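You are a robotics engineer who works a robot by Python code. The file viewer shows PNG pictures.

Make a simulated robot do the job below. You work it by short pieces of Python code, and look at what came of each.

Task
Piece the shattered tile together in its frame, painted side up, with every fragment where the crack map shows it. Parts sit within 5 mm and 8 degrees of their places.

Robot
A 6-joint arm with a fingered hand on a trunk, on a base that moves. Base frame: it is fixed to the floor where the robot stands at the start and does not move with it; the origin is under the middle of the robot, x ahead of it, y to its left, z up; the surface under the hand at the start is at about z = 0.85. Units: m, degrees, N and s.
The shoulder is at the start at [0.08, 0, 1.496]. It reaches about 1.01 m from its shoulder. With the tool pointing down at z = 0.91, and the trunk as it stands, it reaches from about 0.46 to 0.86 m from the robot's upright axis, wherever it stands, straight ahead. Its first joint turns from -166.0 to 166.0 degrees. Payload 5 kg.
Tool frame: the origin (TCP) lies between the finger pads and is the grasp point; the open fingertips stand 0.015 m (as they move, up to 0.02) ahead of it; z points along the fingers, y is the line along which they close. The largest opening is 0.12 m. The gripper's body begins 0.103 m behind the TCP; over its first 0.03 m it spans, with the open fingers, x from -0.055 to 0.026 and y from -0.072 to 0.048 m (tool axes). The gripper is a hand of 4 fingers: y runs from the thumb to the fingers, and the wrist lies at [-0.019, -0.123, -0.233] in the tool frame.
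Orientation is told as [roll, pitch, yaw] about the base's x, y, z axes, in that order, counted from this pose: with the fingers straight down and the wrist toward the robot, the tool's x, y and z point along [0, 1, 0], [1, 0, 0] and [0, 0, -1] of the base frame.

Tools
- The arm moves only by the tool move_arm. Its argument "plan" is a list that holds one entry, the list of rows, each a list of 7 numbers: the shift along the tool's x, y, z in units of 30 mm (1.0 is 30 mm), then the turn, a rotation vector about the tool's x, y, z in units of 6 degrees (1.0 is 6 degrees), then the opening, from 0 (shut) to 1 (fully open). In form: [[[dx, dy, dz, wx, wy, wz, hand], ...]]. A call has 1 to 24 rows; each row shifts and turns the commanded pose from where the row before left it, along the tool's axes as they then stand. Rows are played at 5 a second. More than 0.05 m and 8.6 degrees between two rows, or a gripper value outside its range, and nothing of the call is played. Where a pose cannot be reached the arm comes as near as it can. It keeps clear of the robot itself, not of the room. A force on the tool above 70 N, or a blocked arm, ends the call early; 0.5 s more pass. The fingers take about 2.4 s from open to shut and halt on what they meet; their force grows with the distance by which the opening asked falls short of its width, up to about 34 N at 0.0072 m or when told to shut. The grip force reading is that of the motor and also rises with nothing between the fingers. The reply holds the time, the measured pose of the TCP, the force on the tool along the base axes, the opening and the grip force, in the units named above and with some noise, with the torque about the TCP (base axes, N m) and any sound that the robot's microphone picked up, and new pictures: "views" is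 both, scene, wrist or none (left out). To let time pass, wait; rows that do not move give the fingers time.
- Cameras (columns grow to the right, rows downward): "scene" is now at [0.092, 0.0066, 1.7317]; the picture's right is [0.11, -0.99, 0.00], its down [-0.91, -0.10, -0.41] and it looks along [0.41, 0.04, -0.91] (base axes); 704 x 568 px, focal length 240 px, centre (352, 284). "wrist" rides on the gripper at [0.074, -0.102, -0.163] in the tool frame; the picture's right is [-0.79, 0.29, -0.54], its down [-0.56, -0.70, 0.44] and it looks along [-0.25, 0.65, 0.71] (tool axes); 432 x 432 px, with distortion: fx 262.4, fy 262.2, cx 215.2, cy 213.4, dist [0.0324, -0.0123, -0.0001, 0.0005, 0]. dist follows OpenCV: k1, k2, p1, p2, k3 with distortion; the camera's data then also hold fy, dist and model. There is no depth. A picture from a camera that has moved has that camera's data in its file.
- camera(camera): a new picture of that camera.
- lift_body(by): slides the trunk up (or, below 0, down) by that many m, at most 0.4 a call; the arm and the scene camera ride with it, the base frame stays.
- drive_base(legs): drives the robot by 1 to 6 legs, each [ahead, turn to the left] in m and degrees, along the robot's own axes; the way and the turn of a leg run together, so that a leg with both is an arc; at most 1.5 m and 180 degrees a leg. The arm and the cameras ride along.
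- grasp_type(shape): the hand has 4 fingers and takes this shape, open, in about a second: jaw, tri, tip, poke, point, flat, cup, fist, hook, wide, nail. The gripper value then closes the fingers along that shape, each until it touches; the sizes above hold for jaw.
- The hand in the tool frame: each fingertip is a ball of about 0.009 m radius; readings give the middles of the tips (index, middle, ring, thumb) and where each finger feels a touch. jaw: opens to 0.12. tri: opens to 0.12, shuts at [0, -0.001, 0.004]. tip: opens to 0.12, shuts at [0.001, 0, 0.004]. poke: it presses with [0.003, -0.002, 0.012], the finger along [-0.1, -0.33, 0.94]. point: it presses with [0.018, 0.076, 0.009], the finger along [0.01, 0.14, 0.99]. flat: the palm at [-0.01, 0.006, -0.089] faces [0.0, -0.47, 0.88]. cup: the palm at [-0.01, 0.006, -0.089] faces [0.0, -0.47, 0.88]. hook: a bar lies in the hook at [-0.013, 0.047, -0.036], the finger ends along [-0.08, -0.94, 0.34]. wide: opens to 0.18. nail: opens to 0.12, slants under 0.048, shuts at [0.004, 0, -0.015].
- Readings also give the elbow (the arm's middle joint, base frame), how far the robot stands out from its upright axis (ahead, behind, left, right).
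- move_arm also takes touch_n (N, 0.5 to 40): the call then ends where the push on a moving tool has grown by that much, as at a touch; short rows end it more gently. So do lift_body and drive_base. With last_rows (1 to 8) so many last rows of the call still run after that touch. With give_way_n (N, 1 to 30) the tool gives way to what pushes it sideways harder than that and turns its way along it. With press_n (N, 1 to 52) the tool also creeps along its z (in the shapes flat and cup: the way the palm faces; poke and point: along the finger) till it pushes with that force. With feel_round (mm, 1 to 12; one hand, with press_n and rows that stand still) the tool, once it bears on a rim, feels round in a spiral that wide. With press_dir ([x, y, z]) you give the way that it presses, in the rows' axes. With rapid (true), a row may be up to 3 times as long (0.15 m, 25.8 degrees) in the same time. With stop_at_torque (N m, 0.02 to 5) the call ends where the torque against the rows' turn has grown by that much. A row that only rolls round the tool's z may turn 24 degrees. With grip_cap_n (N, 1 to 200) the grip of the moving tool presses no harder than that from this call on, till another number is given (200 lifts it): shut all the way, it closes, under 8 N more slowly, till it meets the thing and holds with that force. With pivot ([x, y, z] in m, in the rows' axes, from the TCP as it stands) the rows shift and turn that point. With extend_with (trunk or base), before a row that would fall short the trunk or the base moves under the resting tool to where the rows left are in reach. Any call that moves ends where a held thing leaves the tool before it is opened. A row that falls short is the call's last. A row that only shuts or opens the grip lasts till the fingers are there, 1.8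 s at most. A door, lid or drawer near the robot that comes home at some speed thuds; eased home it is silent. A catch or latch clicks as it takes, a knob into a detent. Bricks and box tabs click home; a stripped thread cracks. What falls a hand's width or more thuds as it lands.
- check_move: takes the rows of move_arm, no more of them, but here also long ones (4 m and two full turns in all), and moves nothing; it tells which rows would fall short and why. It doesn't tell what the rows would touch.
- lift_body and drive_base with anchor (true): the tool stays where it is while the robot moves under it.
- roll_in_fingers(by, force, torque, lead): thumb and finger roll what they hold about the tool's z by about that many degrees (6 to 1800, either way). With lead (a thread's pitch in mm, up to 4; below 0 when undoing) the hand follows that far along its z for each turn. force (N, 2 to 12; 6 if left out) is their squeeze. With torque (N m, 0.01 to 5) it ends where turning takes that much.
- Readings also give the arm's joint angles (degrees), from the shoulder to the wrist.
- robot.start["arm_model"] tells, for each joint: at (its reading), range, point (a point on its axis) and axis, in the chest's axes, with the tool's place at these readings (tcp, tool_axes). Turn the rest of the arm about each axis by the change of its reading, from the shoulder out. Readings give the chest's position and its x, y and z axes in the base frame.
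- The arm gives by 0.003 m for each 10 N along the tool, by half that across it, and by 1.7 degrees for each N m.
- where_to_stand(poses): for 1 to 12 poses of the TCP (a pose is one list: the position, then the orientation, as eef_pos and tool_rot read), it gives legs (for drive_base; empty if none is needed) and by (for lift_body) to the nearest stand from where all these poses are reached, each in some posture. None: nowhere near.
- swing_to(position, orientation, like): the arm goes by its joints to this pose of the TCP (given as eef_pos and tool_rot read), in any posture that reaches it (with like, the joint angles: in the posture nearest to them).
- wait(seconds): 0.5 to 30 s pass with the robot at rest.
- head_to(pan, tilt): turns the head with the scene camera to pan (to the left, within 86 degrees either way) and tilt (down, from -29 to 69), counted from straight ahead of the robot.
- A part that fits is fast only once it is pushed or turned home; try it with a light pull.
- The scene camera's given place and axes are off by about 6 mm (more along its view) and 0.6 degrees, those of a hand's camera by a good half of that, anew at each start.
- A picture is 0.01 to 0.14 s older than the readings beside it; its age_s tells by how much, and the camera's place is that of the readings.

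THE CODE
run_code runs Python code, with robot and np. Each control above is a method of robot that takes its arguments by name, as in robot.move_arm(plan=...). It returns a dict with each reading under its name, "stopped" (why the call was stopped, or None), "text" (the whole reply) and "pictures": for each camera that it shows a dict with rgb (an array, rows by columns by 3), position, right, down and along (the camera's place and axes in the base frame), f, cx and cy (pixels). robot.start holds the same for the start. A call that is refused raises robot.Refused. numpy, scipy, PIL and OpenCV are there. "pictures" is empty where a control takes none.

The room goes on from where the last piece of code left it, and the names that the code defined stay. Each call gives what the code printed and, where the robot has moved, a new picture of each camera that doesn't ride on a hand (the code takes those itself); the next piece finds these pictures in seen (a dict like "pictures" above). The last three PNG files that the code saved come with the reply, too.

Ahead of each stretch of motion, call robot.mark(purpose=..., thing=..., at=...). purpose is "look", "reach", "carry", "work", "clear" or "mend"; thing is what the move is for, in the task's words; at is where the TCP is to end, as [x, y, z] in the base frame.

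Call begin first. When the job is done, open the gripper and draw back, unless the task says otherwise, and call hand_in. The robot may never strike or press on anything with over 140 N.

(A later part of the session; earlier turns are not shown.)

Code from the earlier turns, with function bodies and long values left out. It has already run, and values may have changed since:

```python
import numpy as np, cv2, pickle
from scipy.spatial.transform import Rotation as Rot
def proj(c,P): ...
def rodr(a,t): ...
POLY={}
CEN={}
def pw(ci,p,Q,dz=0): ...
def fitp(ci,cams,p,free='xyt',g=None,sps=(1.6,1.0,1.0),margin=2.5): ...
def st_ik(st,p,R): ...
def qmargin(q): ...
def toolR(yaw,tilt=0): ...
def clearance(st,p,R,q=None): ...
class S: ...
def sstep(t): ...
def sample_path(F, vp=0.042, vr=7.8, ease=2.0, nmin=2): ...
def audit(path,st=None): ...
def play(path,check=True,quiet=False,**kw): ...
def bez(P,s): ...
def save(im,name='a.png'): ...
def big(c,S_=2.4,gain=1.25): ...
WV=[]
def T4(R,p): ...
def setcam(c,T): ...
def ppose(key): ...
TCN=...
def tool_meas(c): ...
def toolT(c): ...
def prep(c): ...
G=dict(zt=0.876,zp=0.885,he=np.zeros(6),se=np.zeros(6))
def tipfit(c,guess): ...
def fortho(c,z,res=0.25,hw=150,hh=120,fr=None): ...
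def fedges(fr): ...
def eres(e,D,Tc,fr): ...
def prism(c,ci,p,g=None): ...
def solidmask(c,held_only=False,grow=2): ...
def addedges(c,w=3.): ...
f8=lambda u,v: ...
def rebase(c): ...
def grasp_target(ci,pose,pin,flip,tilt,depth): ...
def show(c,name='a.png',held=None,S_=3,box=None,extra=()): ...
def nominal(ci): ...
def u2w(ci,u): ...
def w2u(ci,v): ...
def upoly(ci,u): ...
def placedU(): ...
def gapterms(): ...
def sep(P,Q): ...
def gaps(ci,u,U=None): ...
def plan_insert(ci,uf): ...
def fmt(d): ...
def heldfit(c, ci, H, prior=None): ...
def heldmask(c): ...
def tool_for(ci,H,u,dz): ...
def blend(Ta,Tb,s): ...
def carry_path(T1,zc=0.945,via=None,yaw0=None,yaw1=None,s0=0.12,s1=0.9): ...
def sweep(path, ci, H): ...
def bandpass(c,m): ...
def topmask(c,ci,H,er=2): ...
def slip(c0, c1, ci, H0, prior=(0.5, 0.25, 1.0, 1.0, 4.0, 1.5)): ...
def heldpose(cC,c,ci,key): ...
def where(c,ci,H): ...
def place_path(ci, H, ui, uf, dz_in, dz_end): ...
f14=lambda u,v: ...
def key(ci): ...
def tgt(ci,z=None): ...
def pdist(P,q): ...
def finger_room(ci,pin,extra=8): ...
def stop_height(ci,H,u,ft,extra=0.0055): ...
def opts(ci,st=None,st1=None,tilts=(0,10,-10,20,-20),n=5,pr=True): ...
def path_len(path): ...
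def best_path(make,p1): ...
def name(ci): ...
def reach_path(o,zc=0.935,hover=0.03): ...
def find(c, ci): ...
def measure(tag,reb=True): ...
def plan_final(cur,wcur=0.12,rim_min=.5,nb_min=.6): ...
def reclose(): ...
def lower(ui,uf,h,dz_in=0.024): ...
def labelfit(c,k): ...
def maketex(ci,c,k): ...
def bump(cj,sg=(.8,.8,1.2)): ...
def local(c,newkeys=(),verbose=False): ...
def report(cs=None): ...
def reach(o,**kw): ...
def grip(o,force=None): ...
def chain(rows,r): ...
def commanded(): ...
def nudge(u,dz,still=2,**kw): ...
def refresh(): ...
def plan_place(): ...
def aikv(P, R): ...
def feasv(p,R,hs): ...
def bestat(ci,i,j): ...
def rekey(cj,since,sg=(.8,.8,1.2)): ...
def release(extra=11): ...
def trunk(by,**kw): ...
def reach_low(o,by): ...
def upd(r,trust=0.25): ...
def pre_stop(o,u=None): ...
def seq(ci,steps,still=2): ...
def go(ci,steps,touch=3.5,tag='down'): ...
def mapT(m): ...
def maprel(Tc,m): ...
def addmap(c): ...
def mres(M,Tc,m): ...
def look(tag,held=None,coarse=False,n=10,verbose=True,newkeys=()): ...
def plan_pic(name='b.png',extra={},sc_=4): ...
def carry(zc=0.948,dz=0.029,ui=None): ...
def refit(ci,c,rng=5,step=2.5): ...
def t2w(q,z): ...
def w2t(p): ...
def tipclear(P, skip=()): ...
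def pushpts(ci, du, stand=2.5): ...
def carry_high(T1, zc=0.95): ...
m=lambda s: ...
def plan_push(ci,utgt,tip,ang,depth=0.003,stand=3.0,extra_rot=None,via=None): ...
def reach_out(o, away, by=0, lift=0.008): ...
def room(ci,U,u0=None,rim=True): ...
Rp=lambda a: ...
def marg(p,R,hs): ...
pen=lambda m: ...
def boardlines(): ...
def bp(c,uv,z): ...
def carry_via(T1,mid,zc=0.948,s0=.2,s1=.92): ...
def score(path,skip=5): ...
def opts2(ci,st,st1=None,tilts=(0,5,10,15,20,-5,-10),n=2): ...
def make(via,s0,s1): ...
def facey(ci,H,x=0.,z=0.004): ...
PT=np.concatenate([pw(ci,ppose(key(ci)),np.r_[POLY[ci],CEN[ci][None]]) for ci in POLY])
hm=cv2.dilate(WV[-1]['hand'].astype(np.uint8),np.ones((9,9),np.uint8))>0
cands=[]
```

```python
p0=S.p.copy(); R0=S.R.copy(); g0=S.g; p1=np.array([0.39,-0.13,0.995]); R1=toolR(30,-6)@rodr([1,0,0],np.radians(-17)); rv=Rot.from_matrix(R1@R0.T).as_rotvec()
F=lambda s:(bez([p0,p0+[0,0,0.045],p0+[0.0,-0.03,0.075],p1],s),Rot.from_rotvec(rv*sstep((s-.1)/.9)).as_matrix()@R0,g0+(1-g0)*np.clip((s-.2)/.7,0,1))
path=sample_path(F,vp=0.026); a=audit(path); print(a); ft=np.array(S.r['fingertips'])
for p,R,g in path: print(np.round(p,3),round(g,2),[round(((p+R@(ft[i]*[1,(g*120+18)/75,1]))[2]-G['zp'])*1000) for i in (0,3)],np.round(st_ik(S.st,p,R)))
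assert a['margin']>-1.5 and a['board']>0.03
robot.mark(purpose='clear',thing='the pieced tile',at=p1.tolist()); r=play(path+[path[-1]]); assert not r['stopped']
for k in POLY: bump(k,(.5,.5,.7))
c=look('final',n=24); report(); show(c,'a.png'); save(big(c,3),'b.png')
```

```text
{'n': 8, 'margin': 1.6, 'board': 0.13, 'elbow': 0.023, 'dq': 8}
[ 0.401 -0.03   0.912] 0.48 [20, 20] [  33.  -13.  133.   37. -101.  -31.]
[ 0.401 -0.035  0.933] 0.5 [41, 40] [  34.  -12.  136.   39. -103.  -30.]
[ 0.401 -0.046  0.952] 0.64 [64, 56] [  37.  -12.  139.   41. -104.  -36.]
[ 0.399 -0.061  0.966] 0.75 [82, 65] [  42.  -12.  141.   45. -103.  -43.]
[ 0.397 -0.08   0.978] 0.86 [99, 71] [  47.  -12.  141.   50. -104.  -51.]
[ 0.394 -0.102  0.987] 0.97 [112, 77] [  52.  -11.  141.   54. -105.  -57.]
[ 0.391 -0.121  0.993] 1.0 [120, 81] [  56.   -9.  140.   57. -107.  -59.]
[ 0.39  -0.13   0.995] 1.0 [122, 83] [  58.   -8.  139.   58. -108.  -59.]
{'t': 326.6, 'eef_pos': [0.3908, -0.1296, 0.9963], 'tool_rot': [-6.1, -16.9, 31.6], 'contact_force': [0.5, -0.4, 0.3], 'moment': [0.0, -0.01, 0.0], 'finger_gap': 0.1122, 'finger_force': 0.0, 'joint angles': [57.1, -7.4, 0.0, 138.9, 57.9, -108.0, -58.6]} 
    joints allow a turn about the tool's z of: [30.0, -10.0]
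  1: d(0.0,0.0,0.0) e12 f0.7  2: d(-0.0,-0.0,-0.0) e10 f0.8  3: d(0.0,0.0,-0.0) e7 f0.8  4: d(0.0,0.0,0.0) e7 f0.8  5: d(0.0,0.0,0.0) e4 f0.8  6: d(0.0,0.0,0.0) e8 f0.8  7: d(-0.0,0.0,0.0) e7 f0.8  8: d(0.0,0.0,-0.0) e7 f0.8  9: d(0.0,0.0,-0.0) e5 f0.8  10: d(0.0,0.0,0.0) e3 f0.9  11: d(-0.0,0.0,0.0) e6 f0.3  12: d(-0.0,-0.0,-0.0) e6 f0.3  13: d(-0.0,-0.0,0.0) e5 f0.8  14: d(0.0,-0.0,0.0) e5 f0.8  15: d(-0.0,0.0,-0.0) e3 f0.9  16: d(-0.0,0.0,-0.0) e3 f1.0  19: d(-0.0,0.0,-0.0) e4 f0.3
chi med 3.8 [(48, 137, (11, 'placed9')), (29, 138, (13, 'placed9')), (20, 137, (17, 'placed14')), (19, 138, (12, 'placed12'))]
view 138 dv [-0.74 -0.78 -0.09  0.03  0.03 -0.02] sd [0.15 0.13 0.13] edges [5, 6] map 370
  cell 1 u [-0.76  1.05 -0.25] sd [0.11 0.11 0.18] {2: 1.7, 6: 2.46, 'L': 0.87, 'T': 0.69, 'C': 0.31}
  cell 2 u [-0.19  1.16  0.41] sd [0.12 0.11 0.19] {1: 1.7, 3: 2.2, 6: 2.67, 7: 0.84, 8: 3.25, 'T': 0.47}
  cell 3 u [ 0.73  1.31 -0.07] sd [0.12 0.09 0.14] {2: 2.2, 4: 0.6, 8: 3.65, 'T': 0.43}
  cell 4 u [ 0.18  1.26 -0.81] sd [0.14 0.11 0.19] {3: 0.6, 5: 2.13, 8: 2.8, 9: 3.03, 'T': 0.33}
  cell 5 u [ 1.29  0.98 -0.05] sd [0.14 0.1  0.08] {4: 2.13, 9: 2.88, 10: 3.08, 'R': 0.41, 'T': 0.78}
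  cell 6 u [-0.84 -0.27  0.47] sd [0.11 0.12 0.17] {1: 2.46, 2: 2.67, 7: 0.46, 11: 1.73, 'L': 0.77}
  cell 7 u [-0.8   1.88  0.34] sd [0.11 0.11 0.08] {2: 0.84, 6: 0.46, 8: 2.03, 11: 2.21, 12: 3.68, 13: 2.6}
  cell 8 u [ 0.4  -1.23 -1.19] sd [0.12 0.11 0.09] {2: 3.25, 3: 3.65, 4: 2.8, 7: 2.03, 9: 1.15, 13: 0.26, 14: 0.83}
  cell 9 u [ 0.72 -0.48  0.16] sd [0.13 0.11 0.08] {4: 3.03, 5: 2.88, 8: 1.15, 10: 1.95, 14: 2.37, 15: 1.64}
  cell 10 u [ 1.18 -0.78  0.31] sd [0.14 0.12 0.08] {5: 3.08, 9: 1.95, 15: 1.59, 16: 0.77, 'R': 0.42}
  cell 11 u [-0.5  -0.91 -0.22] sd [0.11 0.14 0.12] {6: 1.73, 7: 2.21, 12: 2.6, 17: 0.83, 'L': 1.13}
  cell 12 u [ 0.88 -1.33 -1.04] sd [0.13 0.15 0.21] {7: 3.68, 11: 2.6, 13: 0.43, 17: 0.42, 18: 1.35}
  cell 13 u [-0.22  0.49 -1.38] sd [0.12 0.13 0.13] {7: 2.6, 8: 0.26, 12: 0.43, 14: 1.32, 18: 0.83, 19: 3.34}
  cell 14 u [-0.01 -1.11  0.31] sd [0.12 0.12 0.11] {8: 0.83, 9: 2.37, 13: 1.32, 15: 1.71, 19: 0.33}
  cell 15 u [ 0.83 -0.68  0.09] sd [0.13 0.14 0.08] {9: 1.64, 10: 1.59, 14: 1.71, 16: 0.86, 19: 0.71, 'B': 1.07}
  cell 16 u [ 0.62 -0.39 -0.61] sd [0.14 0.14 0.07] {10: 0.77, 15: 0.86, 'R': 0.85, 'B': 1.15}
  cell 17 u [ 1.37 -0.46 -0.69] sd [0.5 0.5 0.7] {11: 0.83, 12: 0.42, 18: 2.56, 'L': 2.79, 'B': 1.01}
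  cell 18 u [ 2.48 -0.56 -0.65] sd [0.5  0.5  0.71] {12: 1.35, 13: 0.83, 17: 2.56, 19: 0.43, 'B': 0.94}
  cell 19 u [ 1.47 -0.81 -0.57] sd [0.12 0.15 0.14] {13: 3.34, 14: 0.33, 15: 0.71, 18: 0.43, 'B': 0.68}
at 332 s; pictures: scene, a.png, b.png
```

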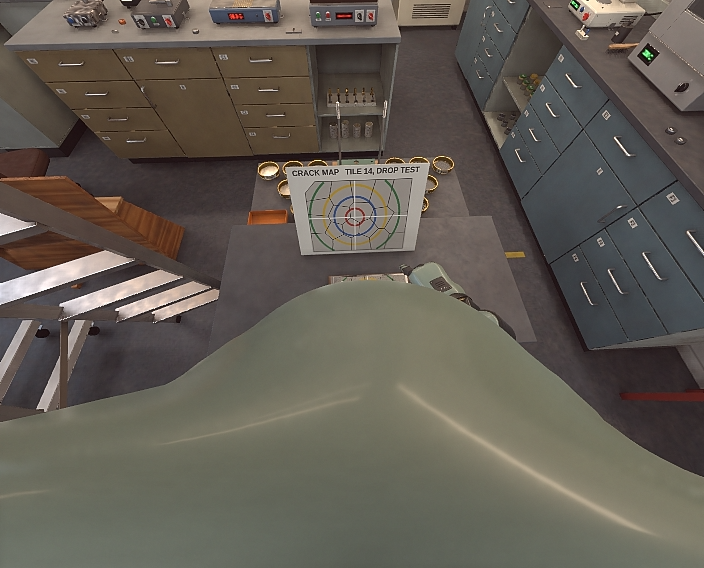

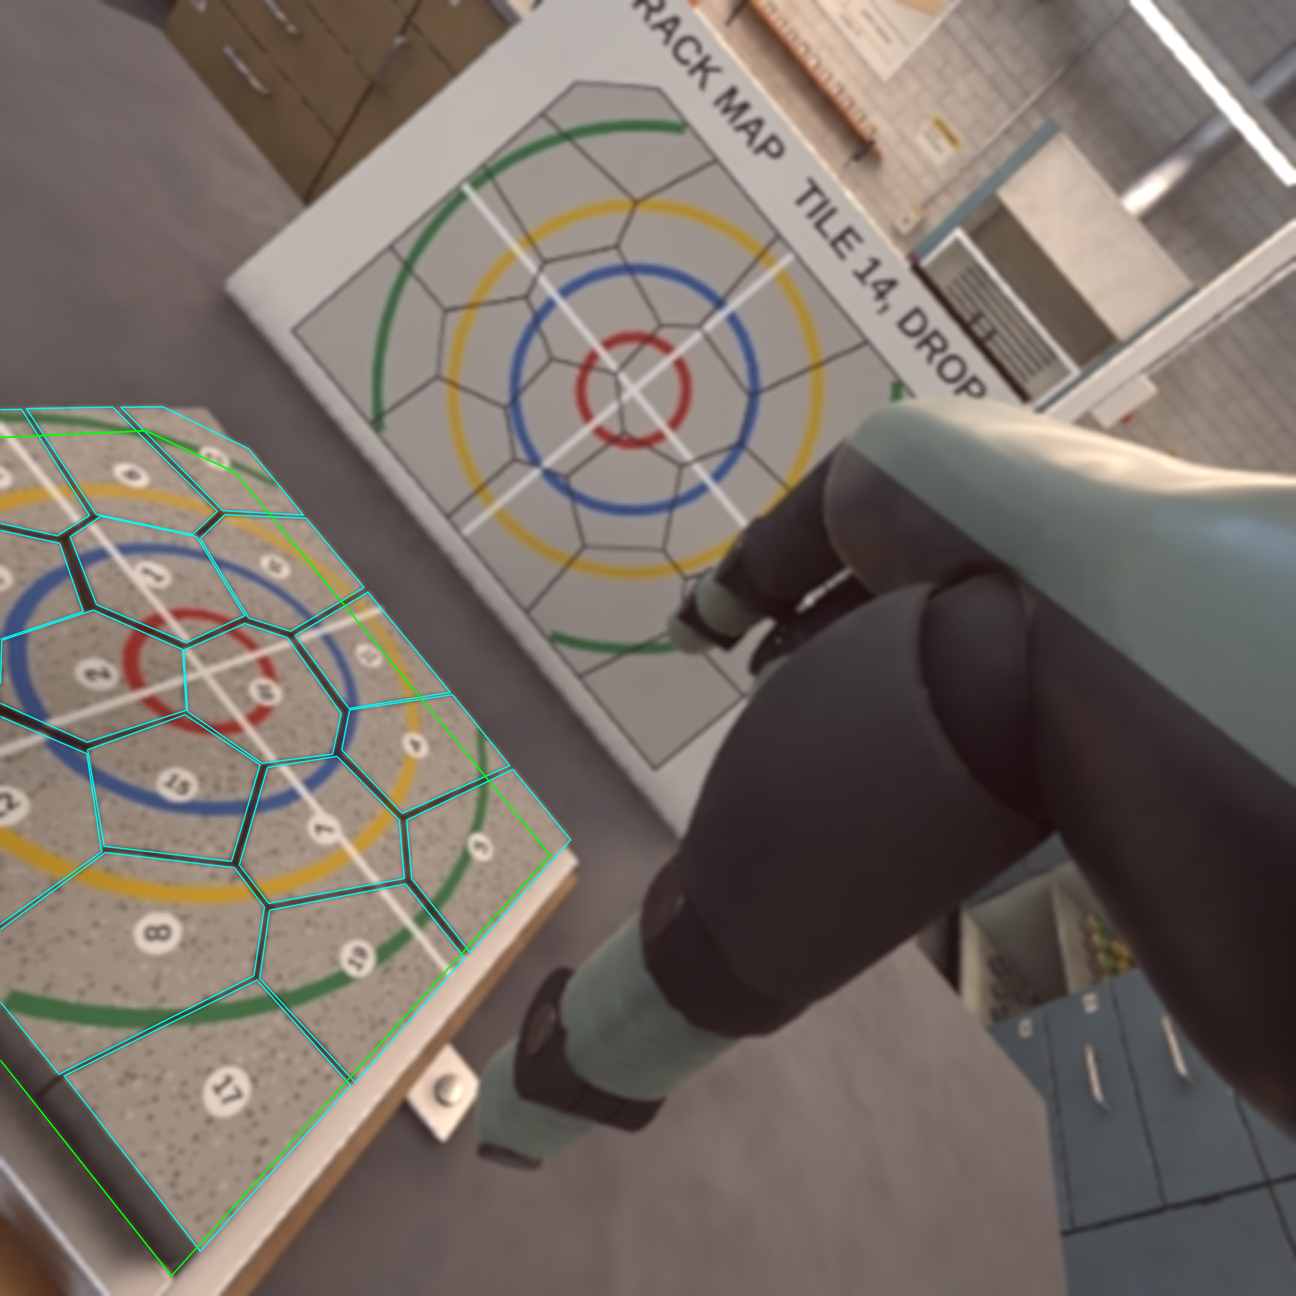

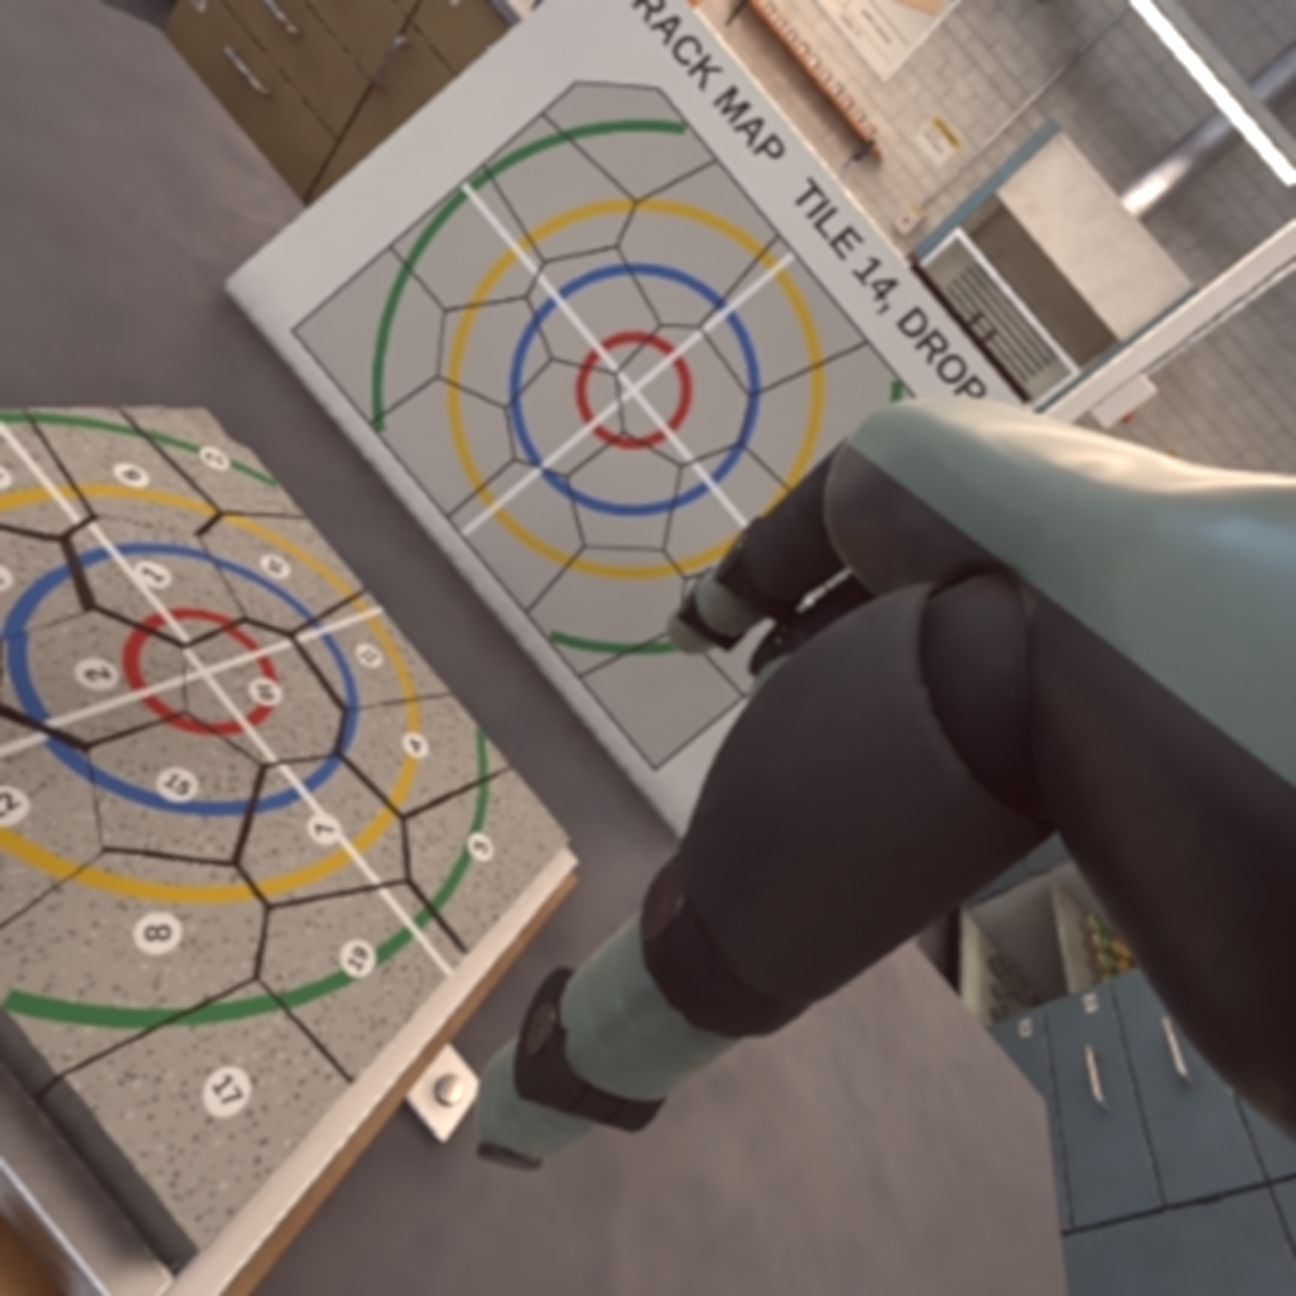

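```python
U=placedU(); worst=[0,0,0,0,0]
for ci in POLY:
    cs=[v for v in WV[137:139] if (ci,v['state'][ci]) in v['F']]
    x,vs=fitp(ci,cs,ppose(key(ci)),'xyztr',sps=(1,1)); dz_=(x[2]-G['zp'])*1000; tl=np.hypot(x[4],x[5])
    off=np.hypot(*U[ci][:2]); corner=np.linalg.norm(upoly(ci,U[ci])-upoly(ci,np.zeros(3)),axis=1).max()
    print(ci,len(cs),'off %.1f corner %.1f turn %.1f dz %.1f tilt %.1f'%(off,corner,U[ci][2],dz_,tl)); worst=np.maximum(worst,[off,corner,abs(U[ci][2]),abs(dz_),tl])
print(np.round(worst,2))
```

```text
1 2 off 1.3 corner 1.5 turn -0.2 dz -0.4 tilt 0.2
2 2 off 1.2 corner 1.4 turn 0.4 dz -0.3 tilt 0.3
3 1 off 1.5 corner 1.5 turn -0.1 dz -0.2 tilt 0.2
4 1 off 1.3 corner 1.7 turn -0.8 dz 1.9 tilt 0.8
5 1 off 1.6 corner 1.7 turn -0.0 dz 1.0 tilt 0.3
6 2 off 0.9 corner 1.1 turn 0.5 dz -0.0 tilt 0.3
7 2 off 2.0 corner 2.2 turn 0.3 dz -0.1 tilt 0.3
8 2 off 1.3 corner 1.9 turn -1.2 dz 0.1 tilt 0.2
9 1 off 0.9 corner 0.9 turn 0.2 dz -0.3 tilt 0.6
10 2 off 1.4 corner 1.6 turn 0.3 dz 0.2 tilt 0.4
11 2 off 1.0 corner 1.1 turn -0.2 dz -0.3 tilt 0.3
12 2 off 1.6 corner 2.0 turn -1.0 dz -0.0 tilt 0.2
13 2 off 0.5 corner 1.1 turn -1.4 dz 0.3 tilt 1.3
14 2 off 1.1 corner 1.2 turn 0.3 dz 0.1 tilt 0.6
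15 2 off 1.1 corner 1.1 turn 0.1 dz 0.3 tilt 0.4
16 1 off 0.7 corner 1.1 turn -0.6 dz 0.5 tilt 0.4
17 1 off 1.4 corner 1.8 turn -0.7 dz 0.9 tilt 0.6
18 1 off 2.5 corner 2.8 turn -0.6 dz 1.3 tilt 2.1
19 2 off 1.7 corner 1.9 turn -0.6 dz 0.3 tilt 0.4
[2.54 2.85 1.38 1.9  2.07]
at 332 s; pictures: none, as the robot has not moved
```

Request:
hand_in()

```text
Handed in.
```

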